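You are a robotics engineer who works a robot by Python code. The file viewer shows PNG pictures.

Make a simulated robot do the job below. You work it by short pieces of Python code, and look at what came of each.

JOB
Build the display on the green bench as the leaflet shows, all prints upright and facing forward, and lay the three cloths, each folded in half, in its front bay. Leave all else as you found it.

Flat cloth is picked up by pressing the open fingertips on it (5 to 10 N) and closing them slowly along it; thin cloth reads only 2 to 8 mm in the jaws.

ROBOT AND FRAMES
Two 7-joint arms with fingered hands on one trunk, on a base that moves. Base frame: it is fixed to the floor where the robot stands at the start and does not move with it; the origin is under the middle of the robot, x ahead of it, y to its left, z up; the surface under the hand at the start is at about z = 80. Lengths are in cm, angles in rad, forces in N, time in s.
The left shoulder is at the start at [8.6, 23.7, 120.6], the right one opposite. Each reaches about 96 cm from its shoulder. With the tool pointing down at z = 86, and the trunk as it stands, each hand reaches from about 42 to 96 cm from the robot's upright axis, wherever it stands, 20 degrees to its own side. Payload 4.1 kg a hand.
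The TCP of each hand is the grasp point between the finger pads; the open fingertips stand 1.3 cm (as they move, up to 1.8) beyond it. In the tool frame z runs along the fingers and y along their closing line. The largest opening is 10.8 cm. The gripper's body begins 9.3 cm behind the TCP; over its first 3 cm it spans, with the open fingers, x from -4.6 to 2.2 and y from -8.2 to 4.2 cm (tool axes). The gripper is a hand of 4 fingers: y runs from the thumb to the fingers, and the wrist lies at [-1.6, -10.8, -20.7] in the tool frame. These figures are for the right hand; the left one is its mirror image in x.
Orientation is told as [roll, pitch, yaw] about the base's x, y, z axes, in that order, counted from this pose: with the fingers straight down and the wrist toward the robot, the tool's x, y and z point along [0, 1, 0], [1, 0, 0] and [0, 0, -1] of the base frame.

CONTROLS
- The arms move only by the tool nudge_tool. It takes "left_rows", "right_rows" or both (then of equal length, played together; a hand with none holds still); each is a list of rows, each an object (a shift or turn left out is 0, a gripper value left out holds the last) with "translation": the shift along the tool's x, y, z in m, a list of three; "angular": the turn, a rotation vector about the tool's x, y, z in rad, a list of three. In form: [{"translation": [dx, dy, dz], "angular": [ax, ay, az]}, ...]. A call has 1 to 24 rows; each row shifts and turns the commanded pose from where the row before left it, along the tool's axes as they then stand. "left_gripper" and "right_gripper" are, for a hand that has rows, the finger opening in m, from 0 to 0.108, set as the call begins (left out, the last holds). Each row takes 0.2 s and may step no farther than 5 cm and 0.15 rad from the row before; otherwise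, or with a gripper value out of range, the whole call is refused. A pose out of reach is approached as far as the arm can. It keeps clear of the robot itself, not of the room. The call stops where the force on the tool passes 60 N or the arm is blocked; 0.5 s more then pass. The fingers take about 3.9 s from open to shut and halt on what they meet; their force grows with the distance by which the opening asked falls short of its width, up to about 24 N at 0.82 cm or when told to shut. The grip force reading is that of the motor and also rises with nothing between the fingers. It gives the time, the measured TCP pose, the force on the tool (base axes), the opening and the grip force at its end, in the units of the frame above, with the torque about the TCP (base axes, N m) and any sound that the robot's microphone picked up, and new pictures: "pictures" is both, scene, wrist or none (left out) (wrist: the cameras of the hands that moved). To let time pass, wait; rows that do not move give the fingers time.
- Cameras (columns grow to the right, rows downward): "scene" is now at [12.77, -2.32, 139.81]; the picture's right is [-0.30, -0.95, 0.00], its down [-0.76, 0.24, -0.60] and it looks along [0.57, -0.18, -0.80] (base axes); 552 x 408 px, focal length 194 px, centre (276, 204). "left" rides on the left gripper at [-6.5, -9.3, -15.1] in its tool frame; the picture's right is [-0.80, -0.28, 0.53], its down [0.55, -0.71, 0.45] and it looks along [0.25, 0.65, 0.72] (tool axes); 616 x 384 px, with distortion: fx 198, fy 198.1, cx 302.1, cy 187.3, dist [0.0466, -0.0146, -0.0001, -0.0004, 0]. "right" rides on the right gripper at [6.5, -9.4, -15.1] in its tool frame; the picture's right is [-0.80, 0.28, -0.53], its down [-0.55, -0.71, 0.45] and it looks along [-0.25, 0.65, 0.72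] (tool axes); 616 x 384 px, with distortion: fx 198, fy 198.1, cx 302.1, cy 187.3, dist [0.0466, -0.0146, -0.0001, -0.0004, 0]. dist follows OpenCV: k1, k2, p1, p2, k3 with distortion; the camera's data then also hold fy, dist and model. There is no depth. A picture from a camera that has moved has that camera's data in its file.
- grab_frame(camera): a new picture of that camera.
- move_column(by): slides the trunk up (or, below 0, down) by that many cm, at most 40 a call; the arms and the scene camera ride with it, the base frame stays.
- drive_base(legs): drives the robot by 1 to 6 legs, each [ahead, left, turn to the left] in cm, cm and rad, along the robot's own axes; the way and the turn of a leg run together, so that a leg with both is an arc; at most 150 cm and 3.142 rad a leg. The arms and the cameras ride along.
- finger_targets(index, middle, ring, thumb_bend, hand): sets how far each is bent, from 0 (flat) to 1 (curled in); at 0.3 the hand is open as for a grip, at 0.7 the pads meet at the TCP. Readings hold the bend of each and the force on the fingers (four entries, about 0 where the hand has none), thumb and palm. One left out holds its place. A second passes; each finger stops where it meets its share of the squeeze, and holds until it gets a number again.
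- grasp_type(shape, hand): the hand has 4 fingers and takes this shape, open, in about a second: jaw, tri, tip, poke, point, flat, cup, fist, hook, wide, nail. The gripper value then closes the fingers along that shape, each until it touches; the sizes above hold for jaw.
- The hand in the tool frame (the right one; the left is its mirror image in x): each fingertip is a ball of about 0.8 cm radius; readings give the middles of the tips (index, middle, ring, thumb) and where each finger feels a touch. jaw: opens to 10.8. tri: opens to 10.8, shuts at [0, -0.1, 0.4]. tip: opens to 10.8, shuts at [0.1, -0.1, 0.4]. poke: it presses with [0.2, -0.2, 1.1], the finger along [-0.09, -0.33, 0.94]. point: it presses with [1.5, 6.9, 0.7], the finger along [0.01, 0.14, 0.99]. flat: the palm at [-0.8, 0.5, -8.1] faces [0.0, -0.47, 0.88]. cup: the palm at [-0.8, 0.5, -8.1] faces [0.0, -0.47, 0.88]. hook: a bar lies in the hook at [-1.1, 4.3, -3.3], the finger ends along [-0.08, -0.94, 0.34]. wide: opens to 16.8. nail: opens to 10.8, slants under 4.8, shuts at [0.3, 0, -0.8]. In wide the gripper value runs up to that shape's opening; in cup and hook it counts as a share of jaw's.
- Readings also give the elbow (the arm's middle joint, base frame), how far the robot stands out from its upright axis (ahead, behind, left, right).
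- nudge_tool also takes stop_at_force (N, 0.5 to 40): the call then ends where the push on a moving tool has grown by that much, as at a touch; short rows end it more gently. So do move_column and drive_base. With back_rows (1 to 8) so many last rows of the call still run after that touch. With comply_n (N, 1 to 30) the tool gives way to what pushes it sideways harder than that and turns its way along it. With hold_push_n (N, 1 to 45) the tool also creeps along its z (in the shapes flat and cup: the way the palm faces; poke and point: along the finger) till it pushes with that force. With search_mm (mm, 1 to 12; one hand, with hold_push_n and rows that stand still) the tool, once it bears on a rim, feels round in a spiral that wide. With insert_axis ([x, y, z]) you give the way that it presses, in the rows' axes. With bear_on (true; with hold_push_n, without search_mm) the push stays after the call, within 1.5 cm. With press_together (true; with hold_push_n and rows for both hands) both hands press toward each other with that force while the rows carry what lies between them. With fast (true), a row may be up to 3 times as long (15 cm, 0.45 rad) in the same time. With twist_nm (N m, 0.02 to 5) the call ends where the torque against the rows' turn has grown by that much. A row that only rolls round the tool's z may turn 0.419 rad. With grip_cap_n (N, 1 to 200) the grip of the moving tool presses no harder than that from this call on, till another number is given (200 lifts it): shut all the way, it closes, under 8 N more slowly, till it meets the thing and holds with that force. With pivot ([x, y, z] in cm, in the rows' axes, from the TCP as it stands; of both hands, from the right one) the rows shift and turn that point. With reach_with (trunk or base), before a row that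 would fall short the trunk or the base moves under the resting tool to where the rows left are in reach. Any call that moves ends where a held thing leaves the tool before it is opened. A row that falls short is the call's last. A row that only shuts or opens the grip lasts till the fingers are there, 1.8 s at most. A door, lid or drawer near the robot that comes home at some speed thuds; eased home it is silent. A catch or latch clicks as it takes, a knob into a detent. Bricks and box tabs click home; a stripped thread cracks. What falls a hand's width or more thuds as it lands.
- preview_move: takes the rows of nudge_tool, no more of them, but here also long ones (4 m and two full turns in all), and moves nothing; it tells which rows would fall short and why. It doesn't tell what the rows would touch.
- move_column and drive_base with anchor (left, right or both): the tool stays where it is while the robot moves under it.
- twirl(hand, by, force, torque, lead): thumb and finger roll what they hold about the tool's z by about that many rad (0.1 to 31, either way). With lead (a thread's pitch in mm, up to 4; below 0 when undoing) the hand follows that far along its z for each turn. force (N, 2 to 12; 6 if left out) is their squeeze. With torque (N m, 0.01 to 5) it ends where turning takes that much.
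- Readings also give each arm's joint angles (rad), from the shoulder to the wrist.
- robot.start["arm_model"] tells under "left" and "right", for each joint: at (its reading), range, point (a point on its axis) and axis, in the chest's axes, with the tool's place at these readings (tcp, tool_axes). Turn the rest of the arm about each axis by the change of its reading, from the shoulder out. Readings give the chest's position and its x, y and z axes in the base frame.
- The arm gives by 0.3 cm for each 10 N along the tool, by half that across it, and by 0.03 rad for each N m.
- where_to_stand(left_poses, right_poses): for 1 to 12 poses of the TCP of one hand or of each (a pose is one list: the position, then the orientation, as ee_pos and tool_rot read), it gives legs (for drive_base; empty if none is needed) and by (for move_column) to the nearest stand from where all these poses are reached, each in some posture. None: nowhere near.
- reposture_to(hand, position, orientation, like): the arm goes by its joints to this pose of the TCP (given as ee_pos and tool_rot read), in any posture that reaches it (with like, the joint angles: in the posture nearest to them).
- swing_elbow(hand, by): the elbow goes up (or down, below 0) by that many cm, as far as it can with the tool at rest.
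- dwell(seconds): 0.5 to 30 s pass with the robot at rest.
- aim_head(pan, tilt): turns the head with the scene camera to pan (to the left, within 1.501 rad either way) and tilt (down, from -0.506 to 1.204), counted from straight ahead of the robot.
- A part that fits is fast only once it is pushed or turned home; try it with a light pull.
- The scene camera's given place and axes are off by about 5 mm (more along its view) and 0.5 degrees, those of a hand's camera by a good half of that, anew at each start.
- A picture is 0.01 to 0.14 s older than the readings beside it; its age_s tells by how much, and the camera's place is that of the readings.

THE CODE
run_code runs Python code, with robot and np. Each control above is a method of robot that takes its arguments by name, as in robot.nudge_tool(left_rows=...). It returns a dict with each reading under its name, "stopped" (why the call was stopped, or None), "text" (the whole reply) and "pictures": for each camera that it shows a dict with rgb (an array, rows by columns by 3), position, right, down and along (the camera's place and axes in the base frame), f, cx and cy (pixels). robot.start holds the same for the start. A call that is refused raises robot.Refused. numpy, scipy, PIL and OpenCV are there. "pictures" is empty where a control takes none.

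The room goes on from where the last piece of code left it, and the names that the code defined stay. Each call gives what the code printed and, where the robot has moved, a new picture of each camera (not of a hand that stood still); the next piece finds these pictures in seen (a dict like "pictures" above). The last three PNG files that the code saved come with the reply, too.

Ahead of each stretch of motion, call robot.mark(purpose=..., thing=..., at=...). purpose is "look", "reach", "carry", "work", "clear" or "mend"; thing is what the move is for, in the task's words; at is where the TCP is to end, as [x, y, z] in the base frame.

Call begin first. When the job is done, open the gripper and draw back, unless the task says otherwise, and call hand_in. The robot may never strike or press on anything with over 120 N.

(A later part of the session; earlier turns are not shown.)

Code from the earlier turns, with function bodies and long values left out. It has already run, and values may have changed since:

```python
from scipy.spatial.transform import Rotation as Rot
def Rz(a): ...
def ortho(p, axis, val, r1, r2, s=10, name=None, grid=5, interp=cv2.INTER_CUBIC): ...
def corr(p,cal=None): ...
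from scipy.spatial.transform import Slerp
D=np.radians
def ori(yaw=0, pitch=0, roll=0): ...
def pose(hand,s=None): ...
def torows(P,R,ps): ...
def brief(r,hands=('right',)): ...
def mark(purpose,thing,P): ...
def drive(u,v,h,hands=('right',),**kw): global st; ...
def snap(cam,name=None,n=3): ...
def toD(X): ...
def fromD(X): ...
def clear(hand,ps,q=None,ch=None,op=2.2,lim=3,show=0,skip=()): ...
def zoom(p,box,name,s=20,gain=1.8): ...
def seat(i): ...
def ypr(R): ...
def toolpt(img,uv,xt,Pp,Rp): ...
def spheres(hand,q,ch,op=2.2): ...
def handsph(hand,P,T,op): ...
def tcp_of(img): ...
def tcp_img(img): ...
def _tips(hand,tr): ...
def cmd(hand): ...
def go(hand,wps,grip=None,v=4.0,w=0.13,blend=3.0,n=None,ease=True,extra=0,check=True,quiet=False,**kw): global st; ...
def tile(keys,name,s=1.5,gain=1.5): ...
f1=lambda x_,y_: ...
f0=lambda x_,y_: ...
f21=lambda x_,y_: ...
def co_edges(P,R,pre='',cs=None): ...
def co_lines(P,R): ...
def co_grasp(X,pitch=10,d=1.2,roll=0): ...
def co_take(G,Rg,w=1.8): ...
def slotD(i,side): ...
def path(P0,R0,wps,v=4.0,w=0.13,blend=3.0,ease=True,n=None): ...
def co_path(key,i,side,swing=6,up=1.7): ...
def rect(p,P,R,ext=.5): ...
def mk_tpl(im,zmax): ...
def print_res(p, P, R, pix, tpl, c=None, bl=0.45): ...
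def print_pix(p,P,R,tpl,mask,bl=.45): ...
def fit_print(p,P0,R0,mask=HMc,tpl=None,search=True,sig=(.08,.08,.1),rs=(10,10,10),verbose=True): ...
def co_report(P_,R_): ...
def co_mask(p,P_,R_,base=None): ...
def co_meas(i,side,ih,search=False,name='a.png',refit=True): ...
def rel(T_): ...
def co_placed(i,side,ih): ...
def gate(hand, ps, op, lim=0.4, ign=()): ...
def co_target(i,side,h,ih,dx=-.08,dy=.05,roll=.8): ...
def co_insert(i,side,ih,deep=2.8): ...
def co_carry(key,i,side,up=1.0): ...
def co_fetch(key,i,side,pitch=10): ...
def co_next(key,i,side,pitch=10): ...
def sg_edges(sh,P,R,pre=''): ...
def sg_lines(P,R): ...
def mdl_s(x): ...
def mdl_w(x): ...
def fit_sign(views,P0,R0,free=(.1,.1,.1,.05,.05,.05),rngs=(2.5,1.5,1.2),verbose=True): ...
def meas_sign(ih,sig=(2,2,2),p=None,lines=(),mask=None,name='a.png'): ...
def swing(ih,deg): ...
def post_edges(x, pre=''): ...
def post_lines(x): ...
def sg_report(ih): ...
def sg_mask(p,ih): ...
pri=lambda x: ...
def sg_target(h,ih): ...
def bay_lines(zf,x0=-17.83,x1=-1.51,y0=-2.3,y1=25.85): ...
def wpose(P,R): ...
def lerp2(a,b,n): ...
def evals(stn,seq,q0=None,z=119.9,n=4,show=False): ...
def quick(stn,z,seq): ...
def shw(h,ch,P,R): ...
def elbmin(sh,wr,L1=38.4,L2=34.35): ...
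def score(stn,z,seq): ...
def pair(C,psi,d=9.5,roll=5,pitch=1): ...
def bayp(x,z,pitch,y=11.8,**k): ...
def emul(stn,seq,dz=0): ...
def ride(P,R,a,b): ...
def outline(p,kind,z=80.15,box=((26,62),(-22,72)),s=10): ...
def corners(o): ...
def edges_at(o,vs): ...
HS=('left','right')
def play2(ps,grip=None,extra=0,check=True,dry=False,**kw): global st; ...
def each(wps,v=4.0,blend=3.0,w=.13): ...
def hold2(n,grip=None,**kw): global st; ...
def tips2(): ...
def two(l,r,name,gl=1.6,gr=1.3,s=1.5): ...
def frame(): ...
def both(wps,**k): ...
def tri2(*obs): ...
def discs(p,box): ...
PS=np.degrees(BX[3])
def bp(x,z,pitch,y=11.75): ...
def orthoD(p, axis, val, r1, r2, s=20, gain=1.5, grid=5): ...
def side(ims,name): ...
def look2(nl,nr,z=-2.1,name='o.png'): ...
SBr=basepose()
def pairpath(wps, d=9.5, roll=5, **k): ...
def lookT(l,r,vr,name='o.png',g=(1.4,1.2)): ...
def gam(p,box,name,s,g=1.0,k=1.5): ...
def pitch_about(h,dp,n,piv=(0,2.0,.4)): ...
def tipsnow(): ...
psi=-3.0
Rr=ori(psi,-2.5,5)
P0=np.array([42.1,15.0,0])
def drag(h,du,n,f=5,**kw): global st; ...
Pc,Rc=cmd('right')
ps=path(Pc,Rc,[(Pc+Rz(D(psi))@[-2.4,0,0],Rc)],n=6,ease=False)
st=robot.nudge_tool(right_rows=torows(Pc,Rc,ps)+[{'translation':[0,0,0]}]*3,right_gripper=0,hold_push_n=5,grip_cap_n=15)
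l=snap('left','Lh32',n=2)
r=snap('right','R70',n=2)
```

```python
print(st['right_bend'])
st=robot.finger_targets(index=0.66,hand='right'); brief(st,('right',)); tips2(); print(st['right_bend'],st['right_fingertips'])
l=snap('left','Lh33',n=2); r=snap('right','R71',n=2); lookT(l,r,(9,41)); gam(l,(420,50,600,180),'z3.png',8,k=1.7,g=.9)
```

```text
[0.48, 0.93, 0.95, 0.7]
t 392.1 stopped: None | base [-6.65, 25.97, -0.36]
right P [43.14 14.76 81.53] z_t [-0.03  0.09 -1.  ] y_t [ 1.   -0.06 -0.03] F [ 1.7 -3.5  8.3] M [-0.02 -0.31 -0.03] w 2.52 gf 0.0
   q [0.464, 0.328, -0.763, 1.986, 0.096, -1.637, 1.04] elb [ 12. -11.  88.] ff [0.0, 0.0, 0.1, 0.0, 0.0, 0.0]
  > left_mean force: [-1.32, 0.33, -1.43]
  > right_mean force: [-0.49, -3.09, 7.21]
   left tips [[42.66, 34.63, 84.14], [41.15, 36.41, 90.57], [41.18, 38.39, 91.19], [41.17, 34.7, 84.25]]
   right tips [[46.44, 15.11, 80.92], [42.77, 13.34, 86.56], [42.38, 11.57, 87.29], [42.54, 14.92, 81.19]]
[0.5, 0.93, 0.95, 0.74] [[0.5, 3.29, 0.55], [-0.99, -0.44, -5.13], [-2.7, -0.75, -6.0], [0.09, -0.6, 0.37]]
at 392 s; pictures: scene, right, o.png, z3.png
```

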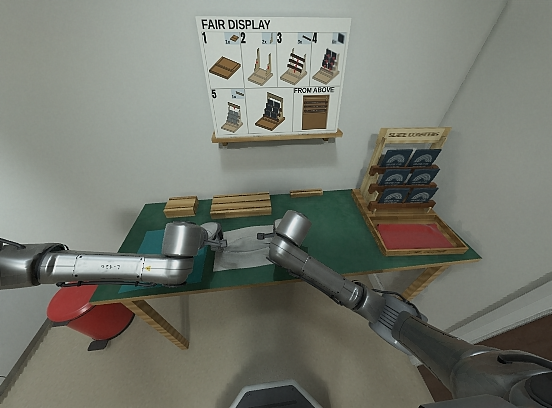

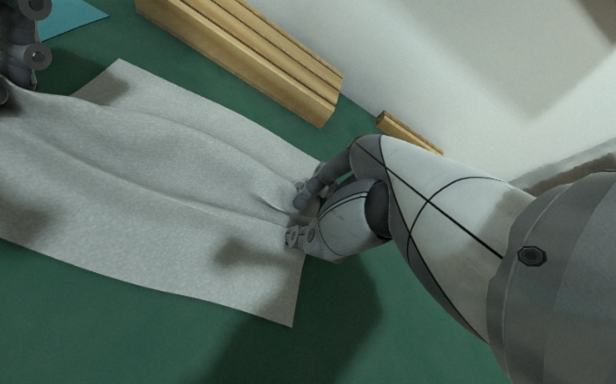

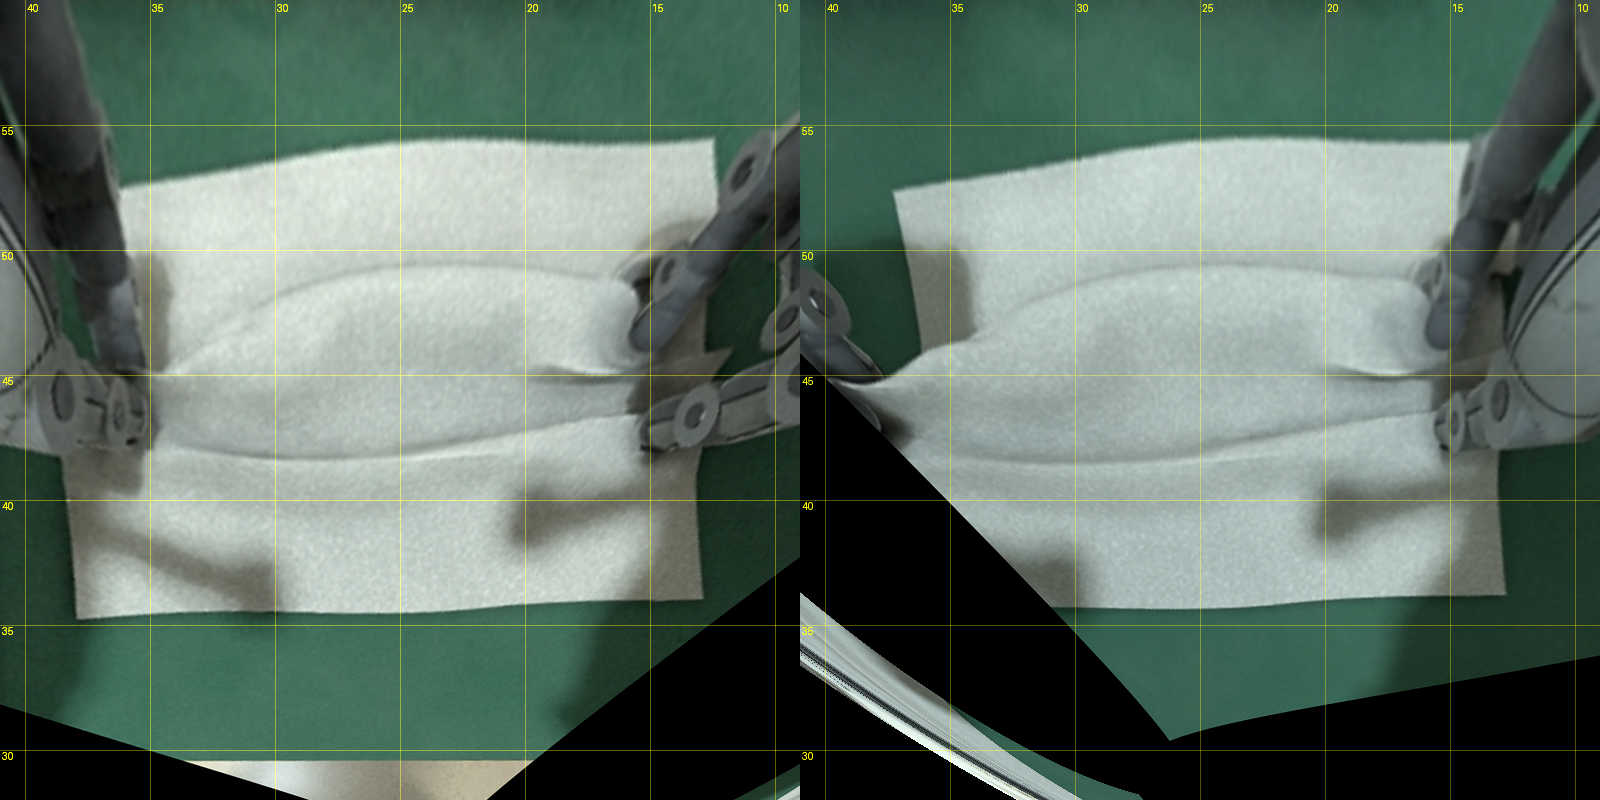

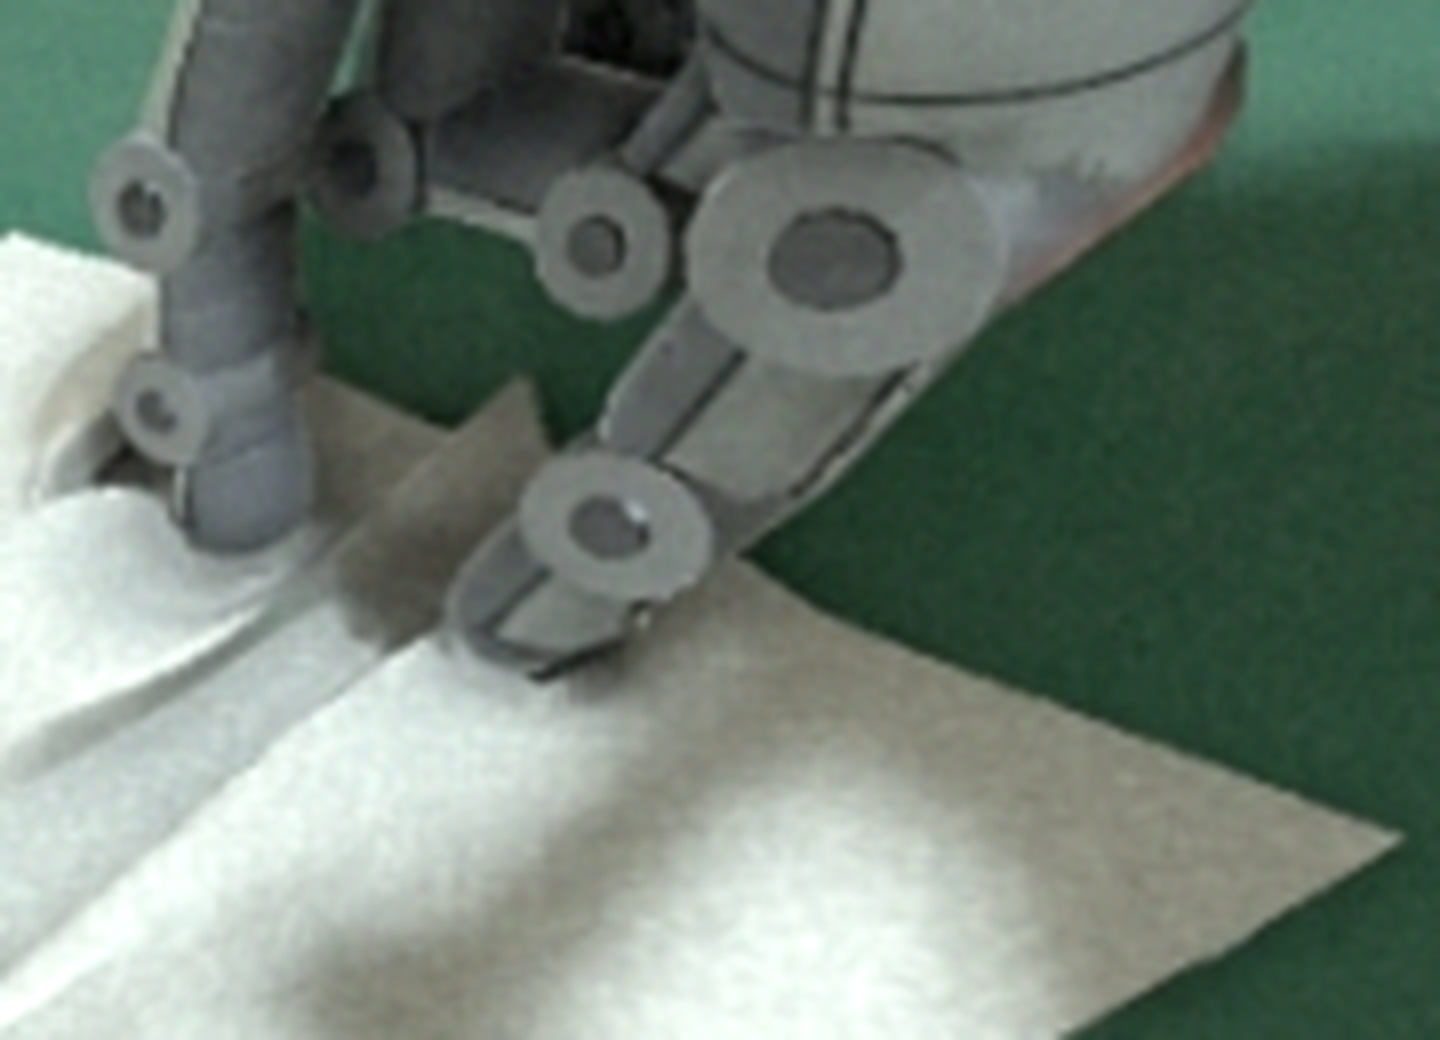

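```python
Pc,Rc=cmd('right'); P,R=pose('right'); print(Pc,ypr(Rc),P,ypr(R))
Rn=ori(psi,-1.0,5); zs=[81.52,81.52,81.50,81.46,81.42,81.37,81.32,81.28]
ps=[(np.array([P[0],P[1]+.1,z]),Slerp([0,1],Rot.from_matrix([R,Rn]))(i/7).as_matrix()) for i,z in enumerate(zs)]
st=robot.nudge_tool(right_rows=torows(Pc,Rc,ps)+[{'translation':[0,0,0]}]*2,right_gripper=0,grip_cap_n=15); brief(st,('right',)); tips2(); print(st['right_fingertips'])
l=snap('left','Lh34',n=2); r=snap('right','R72',n=2); lookT(l,r,(9,41)); gam(l,(420,50,600,180),'z3.png',8,k=1.7,g=.9); tipsnow();
```

```text
[42.94 15.09 81.14] [-3.  -2.5  5. ] [43.14 14.76 81.53] [-3.4 -1.8  5.1]
t 395.0 stopped: None | base [-6.65, 25.97, -0.36]
right P [43.1  14.77 81.31] z_t [-0.01  0.09 -1.  ] y_t [ 1.   -0.05 -0.02] F [-1.9  1.2  1.3] M [ 0.19 -0.41 -0.14] w 1.04 gf 14.9
   q [0.454, 0.333, -0.771, 1.988, 0.079, -1.62, 1.04] elb [ 12. -11.  88.] ff [0.0, 0.0, 0.1, 0.0, 0.0, 0.0]
  > left_mean force: [-1.08, 0.26, -1.11]
  > right_mean force: [-1.41, 1.71, 1.29]
  > right joints allow a turn about the tool's z of: [0.873, -4.363]
   left tips [[42.67, 34.67, 84.14], [41.15, 36.45, 90.57], [41.18, 38.44, 91.19], [41.18, 34.74, 84.25]]
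   right tips [[44.93, 14.78, 80.95], [42.94, 13.31, 87.66], [42.62, 11.44, 88.14], [43.51, 15.01, 81.23]]
[[0.08, 1.84, 0.34], [-0.91, -0.18, -6.45], [-2.75, -0.41, -7.09], [0.25, 0.4, 0.1]]
left index [42.7 34.7 84.1] thumb [41.2 34.8 84.3] dist 1.45
right index [45.  14.9 80.9] thumb [43.6 15.1 81.2] dist 1.51
at 395 s; pictures: scene, right, o.png, z3.png
```

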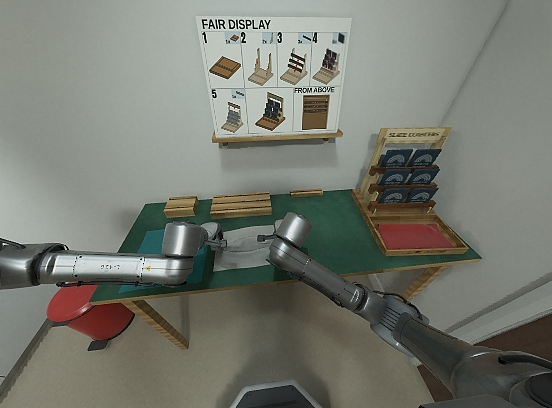

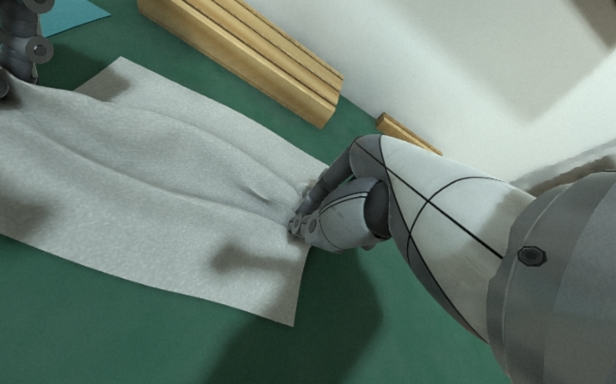

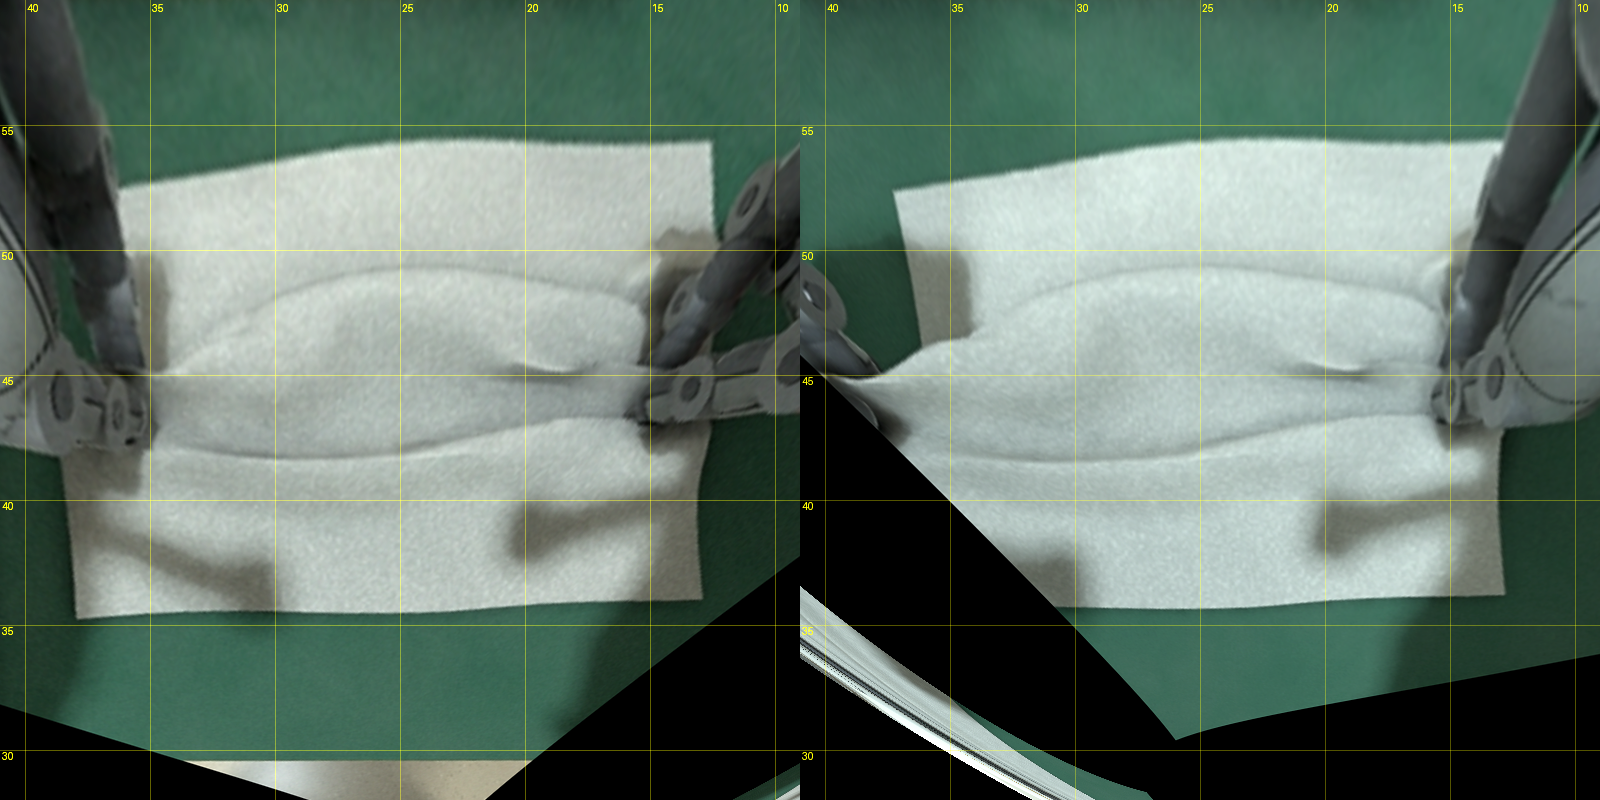

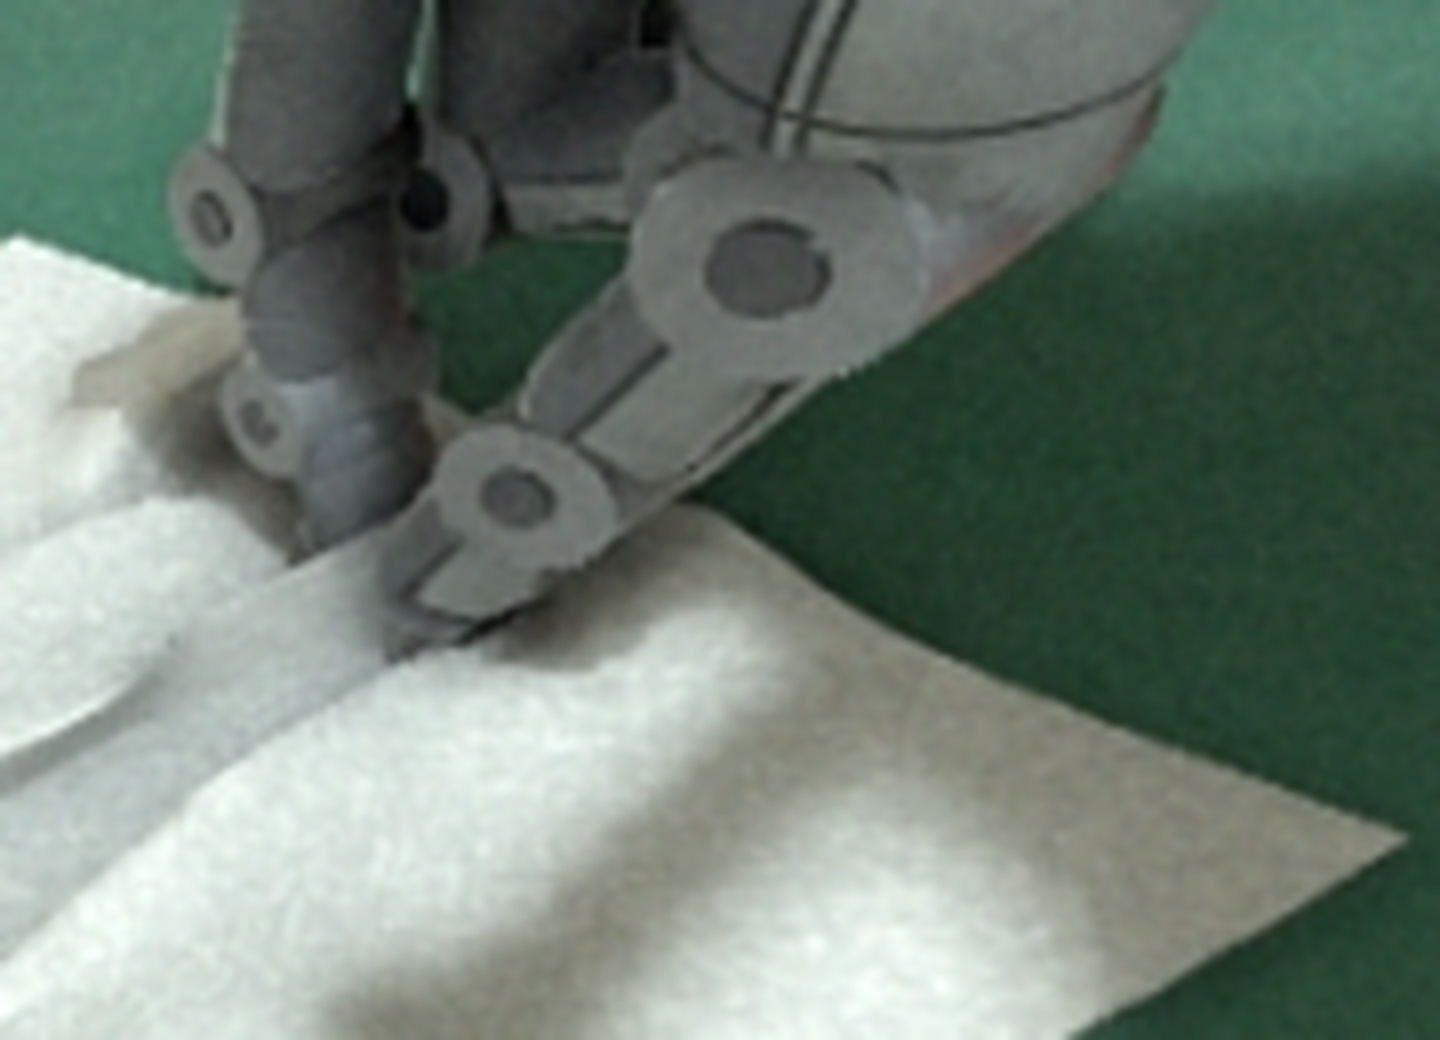

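```python
def pinch_off(h):
    T_=np.array(st[h+'_fingertips']); return (T_[0]+T_[3])/2
def pp(C,psi,pitch,d,dz=0,roll=5):
    # TCP poses that put the two pinch points at C +- d (dz: left higher by)
    e=Rz(D(psi))@[0,1,0]; o={}
    for h,m in (('left',1),('right',-1)):
        R=ori(psi,pitch,-m*roll); o[h]=(np.array(C,float)+m*d*e+[0,0,m*dz/2]-R@PO[h],R)
    return o
PO={h:pinch_off(h) for h in HS}; X={h:pose(h)[0]+pose(h)[1]@PO[h] for h in HS}; print(PO,X,np.linalg.norm(X['left']-X['right']))
dW=9.9; Cm=(X['left']+X['right'])/2
a=pp([Cm[0],Cm[1],85.2],-5,1,dW,dz=1.5); b=pp([Cm[0]+1,Cm[1],99.0],-3,12,dW)
n1,n2=5,9
ps={h:path(*cmd(h),[a[h]],n=n1,ease=False)+path(*a[h],[b[h]],n=n2+1)[1:] for h in HS}
ps={h:path(*cmd(h),[a[h],b[h]],v=[.7 if h=='right' else .35,2.0],n=15,blend=1) for h in HS}
for i in range(15): print(i,[(ps[h][i][0]+ps[h][i][1]@PO[h]).round(1) for h in HS],'%.2f'%np.linalg.norm(np.subtract(*[ps[h][i][0]+ps[h][i][1]@PO[h] for h in HS])))
play2(ps,dry=True)
```

```text
{'left': array([-0.22,  0.44,  0.2 ]), 'right': array([0.17, 1.12, 0.22])} {'left': array([41.92, 34.71, 84.2 ]), 'right': array([44.22, 14.9 , 81.09])} 20.18424259306183
0 [array([42. , 34.7, 84.3]), array([44.2, 15. , 81.2])] 20.12
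1 [array([42.2, 34.7, 84.5]), array([43.9, 15. , 81.7])] 20.03
2 [array([42.5, 34.7, 84.7]), array([43.6, 15. , 82.2])] 19.94
3 [array([42.8, 34.7, 85. ]), array([43.2, 14.9, 82.8])] 19.87
4 [array([43.1, 34.7, 85.2]), array([42.8, 14.9, 83.4])] 19.83
5 [array([43.4, 34.7, 85.5]), array([42.5, 14.9, 84. ])] 19.81
6 [array([43.6, 34.7, 85.7]), array([42.3, 14.9, 85. ])] 19.79
7 [array([43.9, 34.7, 86.2]), array([42.4, 14.9, 87. ])] 19.80
8 [array([44. , 34.7, 88.1]), array([42.6, 14.9, 89. ])] 19.81
9 [array([44.2, 34.7, 90.3]), array([42.8, 14.9, 91. ])] 19.80
10 [array([44.3, 34.7, 92.4]), array([43. , 14.9, 93. ])] 19.80
11 [array([44.4, 34.7, 94.6]), array([43.2, 14.9, 95. ])] 19.80
12 [array([44.5, 34.7, 96.8]), array([43.4, 14.9, 96.9])] 19.80
13 [array([44.6, 34.7, 98.3]), array([43.5, 14.9, 98.3])] 19.80
14 [array([44.6, 34.7, 99. ]), array([43.6, 14.9, 99. ])] 19.80
rows 15 max step 2.2 cm 0.03 rad every row is in reach
at 395 s; pictures: scene
```

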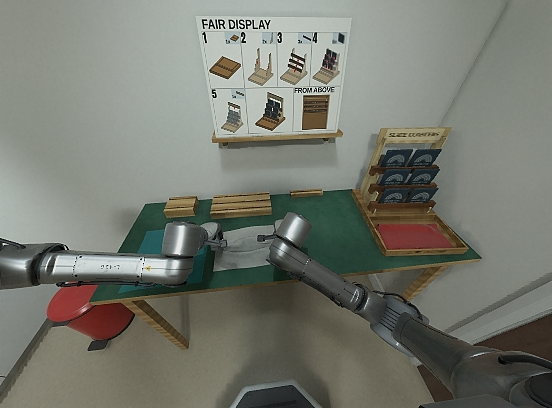

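```python
dW=9.8
a=pp([43.1,24.8,85.2],5,1,dW,dz=1.2); b=pp([44,24.8,99.0],-2,12,dW)
ps={h:path(*cmd(h),[a[h],b[h]],v=[.7 if h=='right' else .3,2.0],n=15,blend=1) for h in HS}
mark('carry','white cloth',ps['right'][-1][0])
play2(ps,extra=2); tips2(); print([st[h+'_fingertips'] for h in HS])
l=snap('left','Lh35'); r=snap('right','R73'); two(l,r,'two.png',gl=1.4,gr=1.2)
p=snap('scene','S23'); zoom(p,(180,170,320,300),'z1.png',s=7,gain=1.4)
side([ortho(corr(pp_),'u',44,(78,102),(9,41),s=19).point(lambda x:min(255,x*1.3)) for pp_ in (l,r,p)],'o.png')
```

```text
rows 17 max step 1.9 cm 0.03 rad every row is in reach
t 398.9 stopped: None | base [-6.65, 25.97, -0.36]
left P [43.91 34.82 99.08] z_t [ 0.2  -0.1  -0.97] y_t [ 0.98 -0.03  0.21] F [-1.  -0.7 -1.7] M [ 0.17 -0.36 -0.02] w 1.29 gf 14.7
   q [1.218, 1.089, -1.428, 2.393, 0.438, -1.351, 1.759] elb [ 22.  72. 119.] ff [0.0, 0.0, 0.1, 0.0, 0.0, 0.0]
right P [42.51 14.83 98.96] z_t [ 0.2   0.08 -0.98] y_t [ 0.98 -0.03  0.2 ] F [0.4 0.6 0. ] M [ 0.15  0.15 -0.01] w 0.78 gf 14.3
   q [0.66, 0.332, -0.705, 2.279, 0.065, -1.929, 1.018] elb [ 19. -10.  92.] ff [0.0, 0.0, 0.1, 0.0, 0.0, 0.1]
  > left_mean force: [-1.21, -0.2, -1.66]
  > right_mean force: [0.55, 0.63, -0.22]
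  > left joints allow a turn about the tool's z of: [1.222, -1.222]
  > right joints allow a turn about the tool's z of: [0.175, -4.712]
   left tips [[45.12, 34.56, 99.08], [42.39, 36.37, 105.08], [42.26, 38.36, 105.67], [43.63, 34.59, 98.91]]
   right tips [[44.43, 14.79, 98.99], [41.0, 13.42, 105.14], [40.62, 11.55, 105.57], [43.04, 15.14, 98.99]]
[[[-0.2, 1.19, 0.27], [0.91, -0.29, -6.31], [2.83, -0.36, -7.11], [-0.23, -0.3, 0.13]], [[-0.01, 1.89, 0.36], [-0.91, -0.18, -6.45], [-2.75, -0.41, -7.09], [0.32, 0.52, 0.1]]]
at 399 s; pictures: scene, right, left, two.png, z1.png, o.png
```

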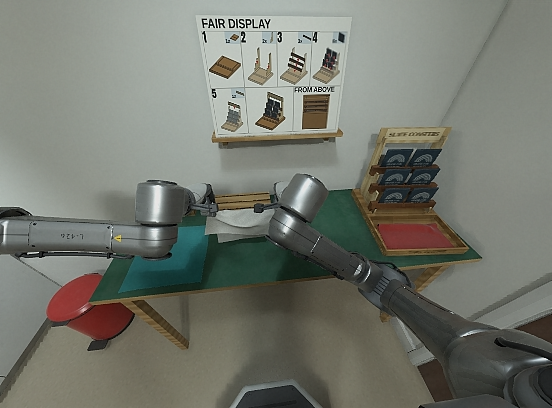

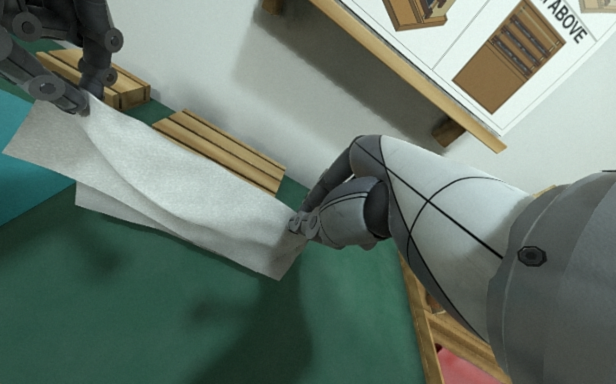

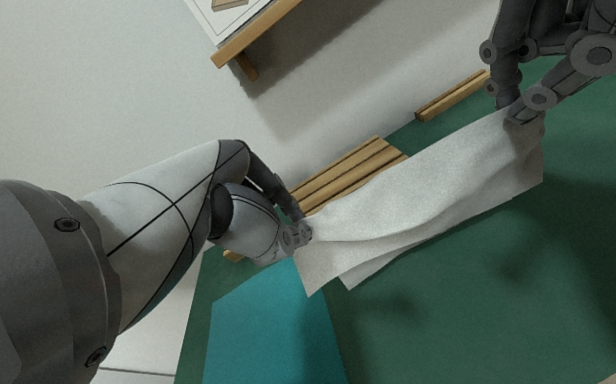

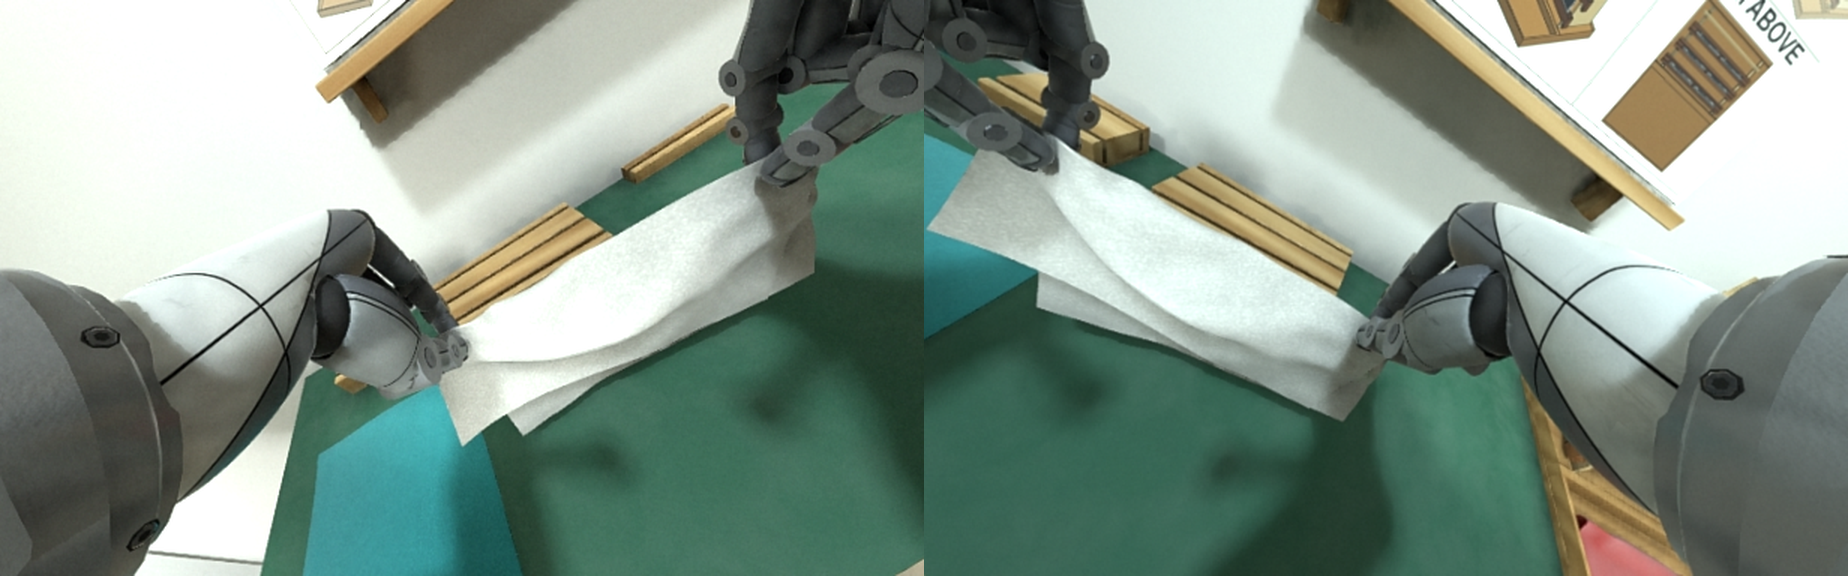

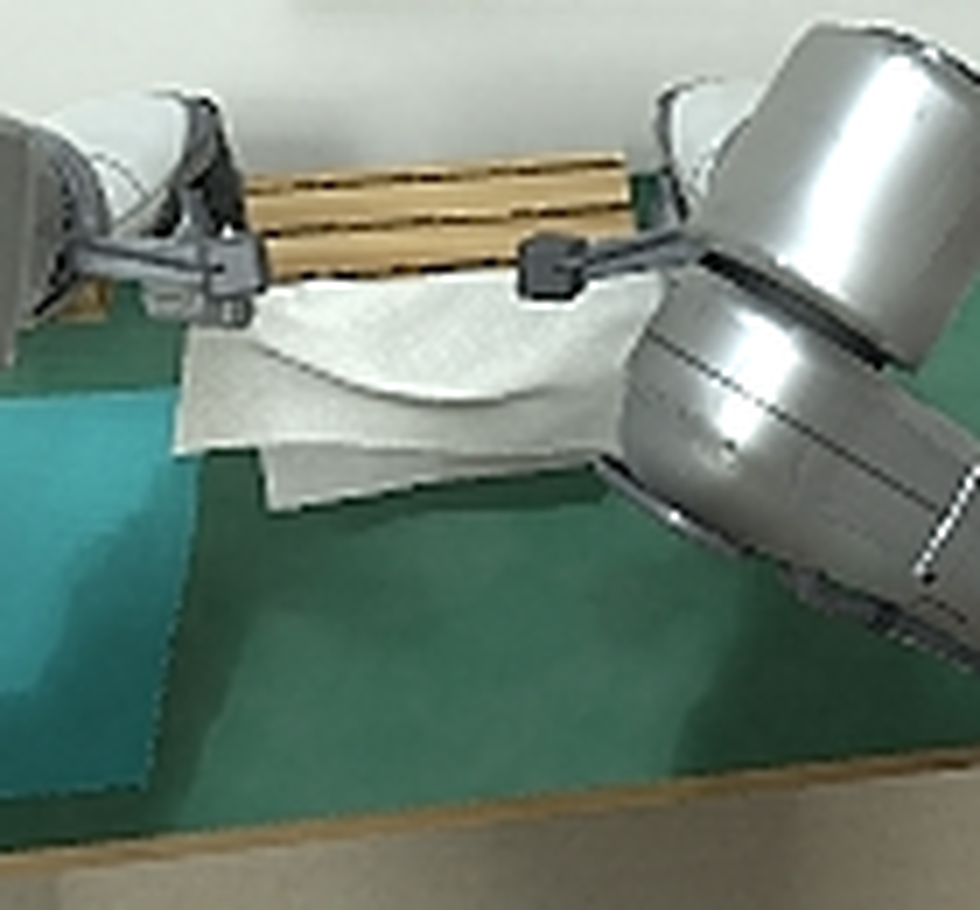

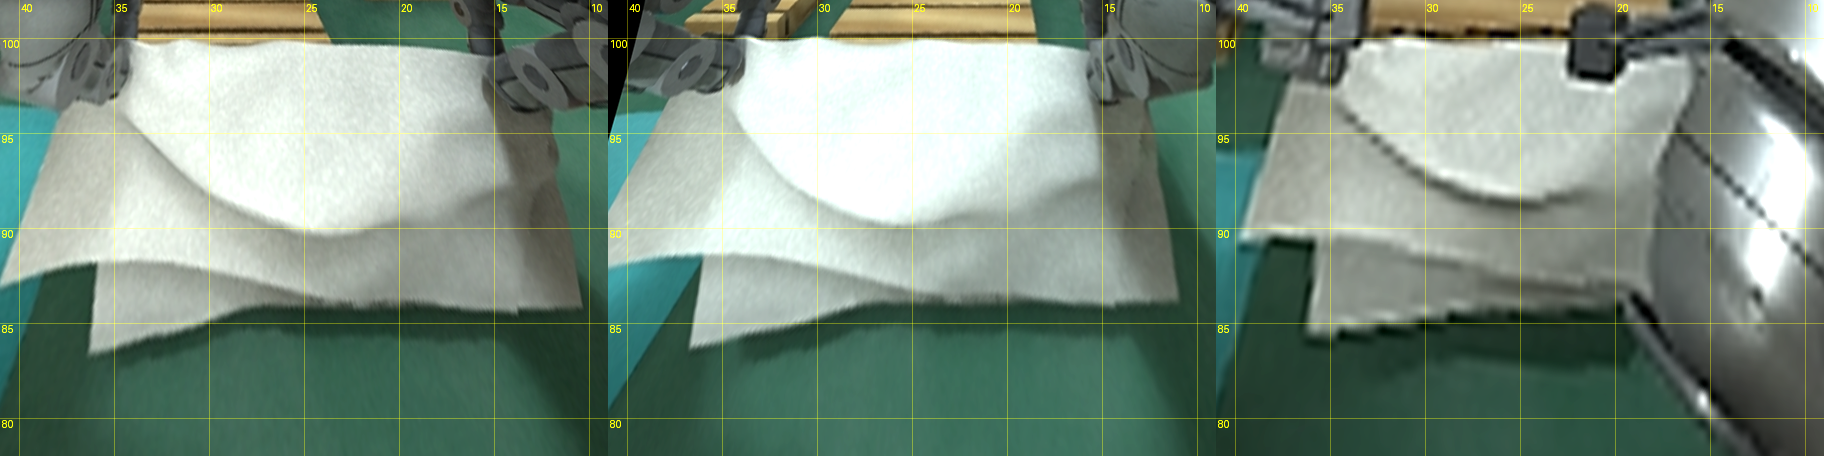

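```python
print('near L',tri2((l,(308,297)),(r,(2,152)),(p,(180+173/7-.5,170+455/7-.5))))
print('far L',tri2((l,(349,290)),(r,(76,206)),(p,(180+268/7-.5,170+512/7-.5))))
print('near R',tri2((l,(542.5,181.5)),(r,(278.5,280))))
gam(l,(470,100,570,220),'z1.png',8,k=1.9,g=.8); gam(r,(220,200,330,300),'z2.png',9,k=1.6,g=.8)
```

```text
near L (array([41.43, 38.71, 92.2 ]), [0.13, 0.08, 0.07])
far L (array([43.36, 35.92, 84.93]), [0.08, 0.14, 0.21])
near R (array([43.32, 11.48, 87.41]), [0.11, 0.11])
at 399 s; pictures: z1.png, z2.png
```

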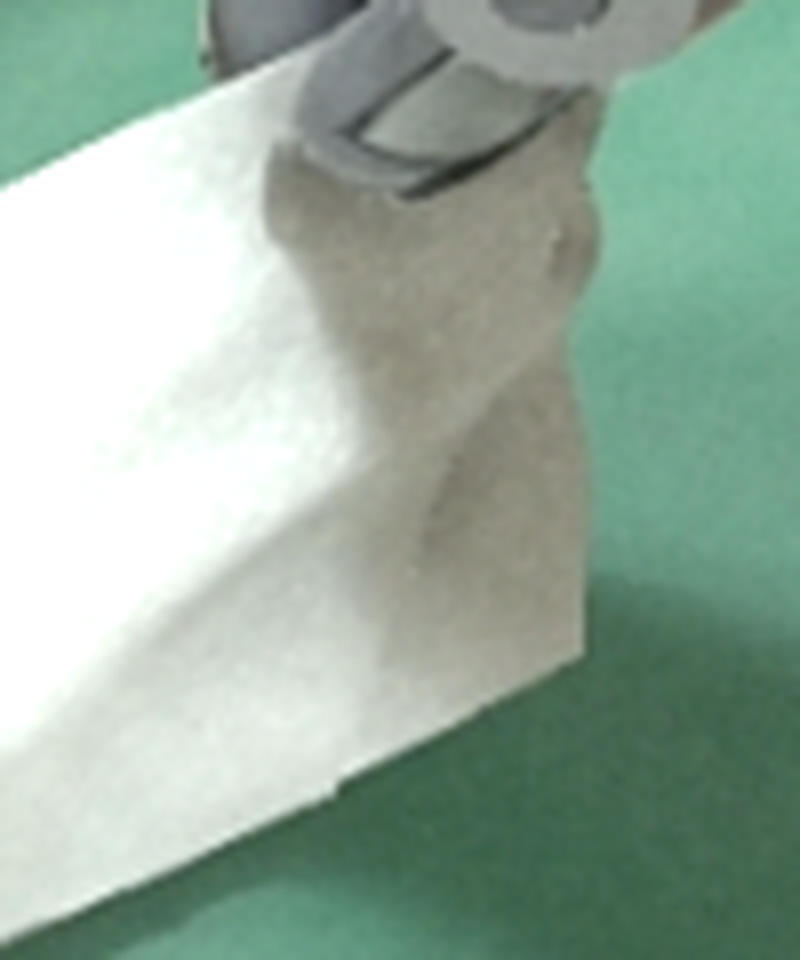

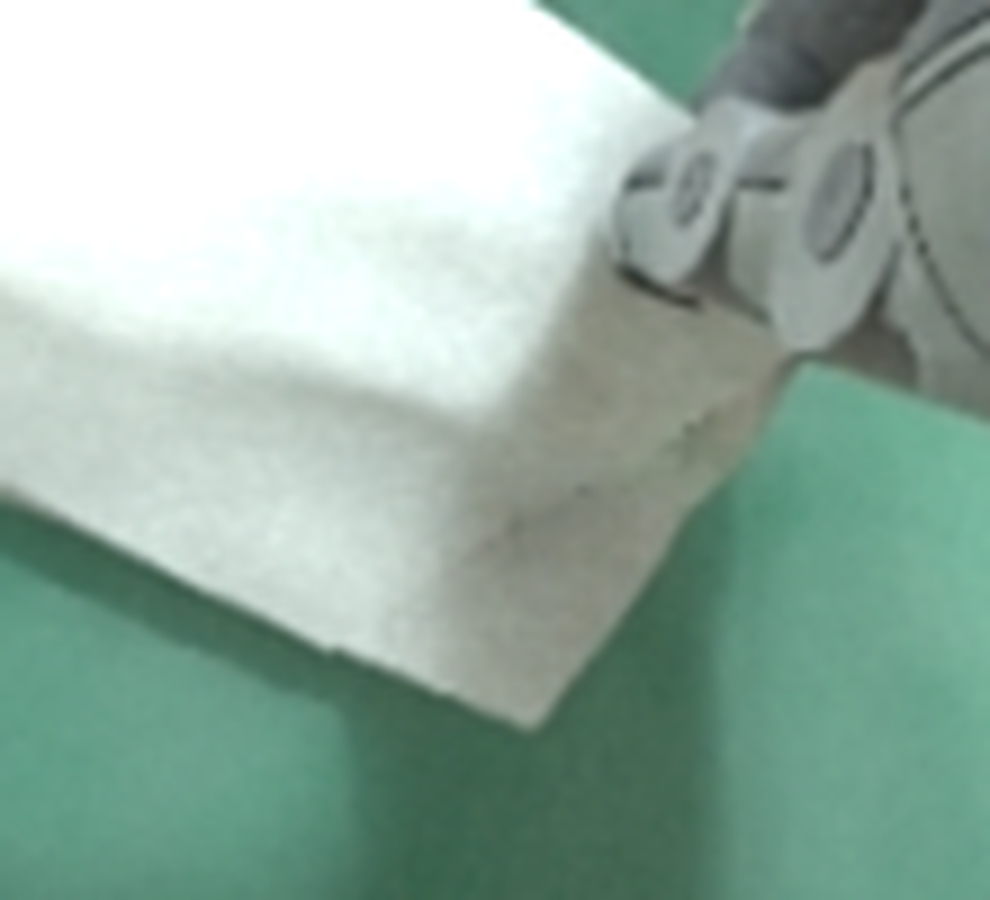

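```python
PO={h:pinch_off(h) for h in HS}
def pb(xL,zL,xR,zR,pitch,y=11.75,dist=19.55,roll=5):
    # TCP poses for pinch points given in the display frame; the hands turn with the pinch line only by half
    lat=np.sqrt(dist**2-(xL-xR)**2-(zL-zR)**2); yaw=np.degrees(np.arctan2(xR-xL,lat))*.5; o={}
    for h,m,x,z in (('left',1,xL,zL),('right',-1,xR,zR)):
        R=ori(PS+yaw,pitch,-m*roll); o[h]=(fromD([x,y+m*lat/2,z])-R@PO[h],R)
    return o
def through(seq,steps,smooth=1):
    # common time law for both hands; steps = rows per leg
    cur={h:cmd(h) for h in HS}; pts=[cur]
    for s_,n in zip(seq,steps): pts+=lerp2(pts[-1],s_,n*10)
    N=sum(steps); out={h:[] for h in HS}; k=int(smooth*10)
    sp=np.ones(N+2); sp[[0,-1]]=.33; sp[[1,-2]]=.7; ts=np.cumsum(sp)/sp.sum()*N*10
    for h in HS:
        A=np.array([np.r_[a[h][0],Rot.from_matrix(a[h][1]@cur[h][1].T).as_rotvec()] for a in pts])
        if k: E=np.vstack([2*A[0]-A[k:0:-1],A,2*A[-1]-A[-2:-k-2:-1]]); A=np.stack([np.convolve(E[:,j],np.ones(2*k+1)/(2*k+1),'valid') for j in range(6)],1)
        for t in ts:
            a=np.array([np.interp(t,np.arange(len(A)),A[:,j]) for j in range(6)]); out[h].append((a[:3],Rot.from_rotvec(a[3:]).as_matrix()@cur[h][1]))
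    return out
fin=pb(-10.6,.9,-6.6,.9,14)
mark('carry','white cloth',fin['right'][0])
drive(*SBr,hands=HS)
print([toD(pose(h)[0]).round(1) for h in HS])
seq=[pb(-22.5,16.2,-22.5,14.0,14,y=17),pb(-22.5,12.2,-22.5,9.9,14)]
ps=through(seq,[9,4])
for h in HS: clear(h,ps[h],op=2.4,lim=5,show=5)
play2(ps,dry=True)
```

```text
t 401.1 stopped: None | base [-8.73, 19.02, -0.774]
left P [44.4   2.7  99.08] z_t [ 0.15 -0.17 -0.97] y_t [ 0.88 -0.43  0.21] F [ 0.5  1.6 -0.7] M [-0.37 -0.1  -0.11] w 1.29 gf 15.0
   q [1.218, 1.089, -1.428, 2.395, 0.438, -1.354, 1.758] elb [ 39.  46. 119.] ff [0.1, 0.0, 0.0, 0.0, 0.0, 0.1]
right P [ 35.03 -15.08  98.95] z_t [ 0.22 -0.01 -0.98] y_t [ 0.88 -0.42  0.2 ] F [0.2 1.4 2.1] M [ 0.06  0.22 -0.1 ] w 0.78 gf 14.8
   q [0.66, 0.332, -0.705, 2.279, 0.065, -1.929, 1.018] elb [  3. -28.  92.] ff [0.0, 0.0, 0.0, 0.1, 0.1, 0.0]
stance [-14.68  14.75  -0.42]
[array([-10.8,  52.6,  15.7]), array([-18.8,  34.2,  15.6])]
4 [38.1 -8.3 99.3] [ 1.34  0.66 -1.45  2.27  0.51 -1.77  2.  ] elb [ 41.  29. 117.] err 0.0
9 [ 30.7 -21.6  99.4] [ 1.51  0.2  -1.47  1.89  0.7  -1.96  2.25] elb [ 35.  11. 118.] err 0.0
14 [ 29.9 -27.2  95.6] [ 1.52  0.05 -1.52  1.64  0.68 -1.86  2.24] elb [ 32.   7. 116.] err 0.0
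rows 15 ikerr 0.0 []
4 [ 31.9 -26.9  98.2] [ 0.48  0.6  -0.41  2.33  0.39 -1.61  0.76] elb [ -7. -36.  93.] err 0.0
9 [ 28.2 -41.2  97.1] [ 0.31  0.85 -0.08  2.14  0.89 -1.26  0.32] elb [-17. -41.  97.] err 0.0
14 [ 27.6 -46.9  93.2] [ 0.27  0.87 -0.04  1.98  0.99 -1.14  0.13] elb [-19. -41.  97.] err 0.0
rows 15 ikerr 0.0 []
rows 15 max step 3.1 cm 0.04 rad every row is in reach
at 402 s; pictures: scene, right, left
```

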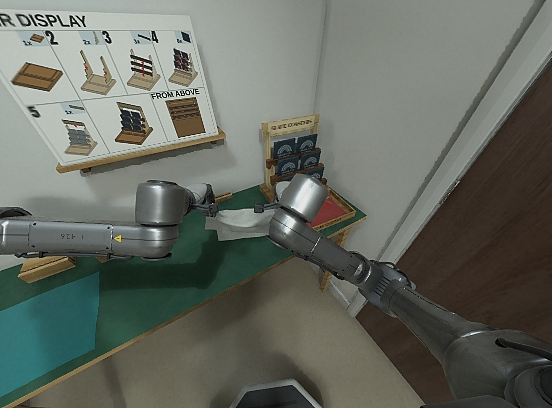

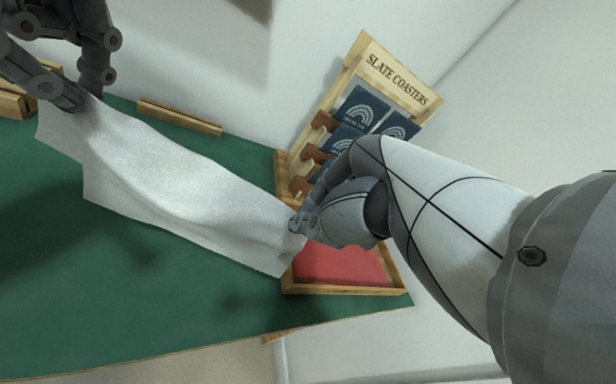

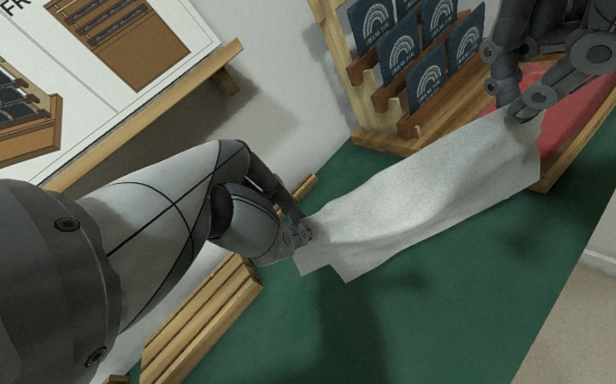

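```python
play2(ps,extra=1,check=False)
l=snap('left','Lh36'); r=snap('right','R74'); two(l,r,'two.png',gl=1.4,gr=1.2)
side([orthoD(l,'x',-22.8,(-6,14),(-4,28),s=28,gain=1.4),orthoD(r,'x',-22.8,(-6,14),(-4,28),s=28,gain=1.2)],'o.png')
```

```text
t 406.8 stopped: None | base [-8.73, 19.02, -0.774]
left P [ 29.92 -27.25  95.62] z_t [ 0.24 -0.1  -0.97] y_t [ 0.97 -0.08  0.24] F [0.6 0.1 0.1] M [ 0.08  0.12 -0.02] w 1.29 gf 15.0
   q [1.716, 0.075, -1.684, 1.698, 0.885, -1.716, 2.412] elb [ 31.   6. 123.] ff [0.0, 0.0, 0.0, 0.0, 0.0, 0.1]
right P [ 27.6  -46.92  93.18] z_t [ 0.25  0.07 -0.97] y_t [ 0.97 -0.08  0.24] F [-1.2  1.8 -1.2] M [ 0.06 -0.22 -0.18] w 0.78 gf 15.3
   q [0.267, 0.859, -0.024, 1.995, 0.979, -1.164, 0.138] elb [-19. -41.  97.] ff [0.0, 0.1, 0.0, 0.0, 0.0, 0.1]
  > left joints allow a turn about the tool's z of: [2.443, -0.873]
  > right joints allow a turn about the tool's z of: [0.524, -3.316]
at 407 s; pictures: scene, right, left, two.png, o.png
```

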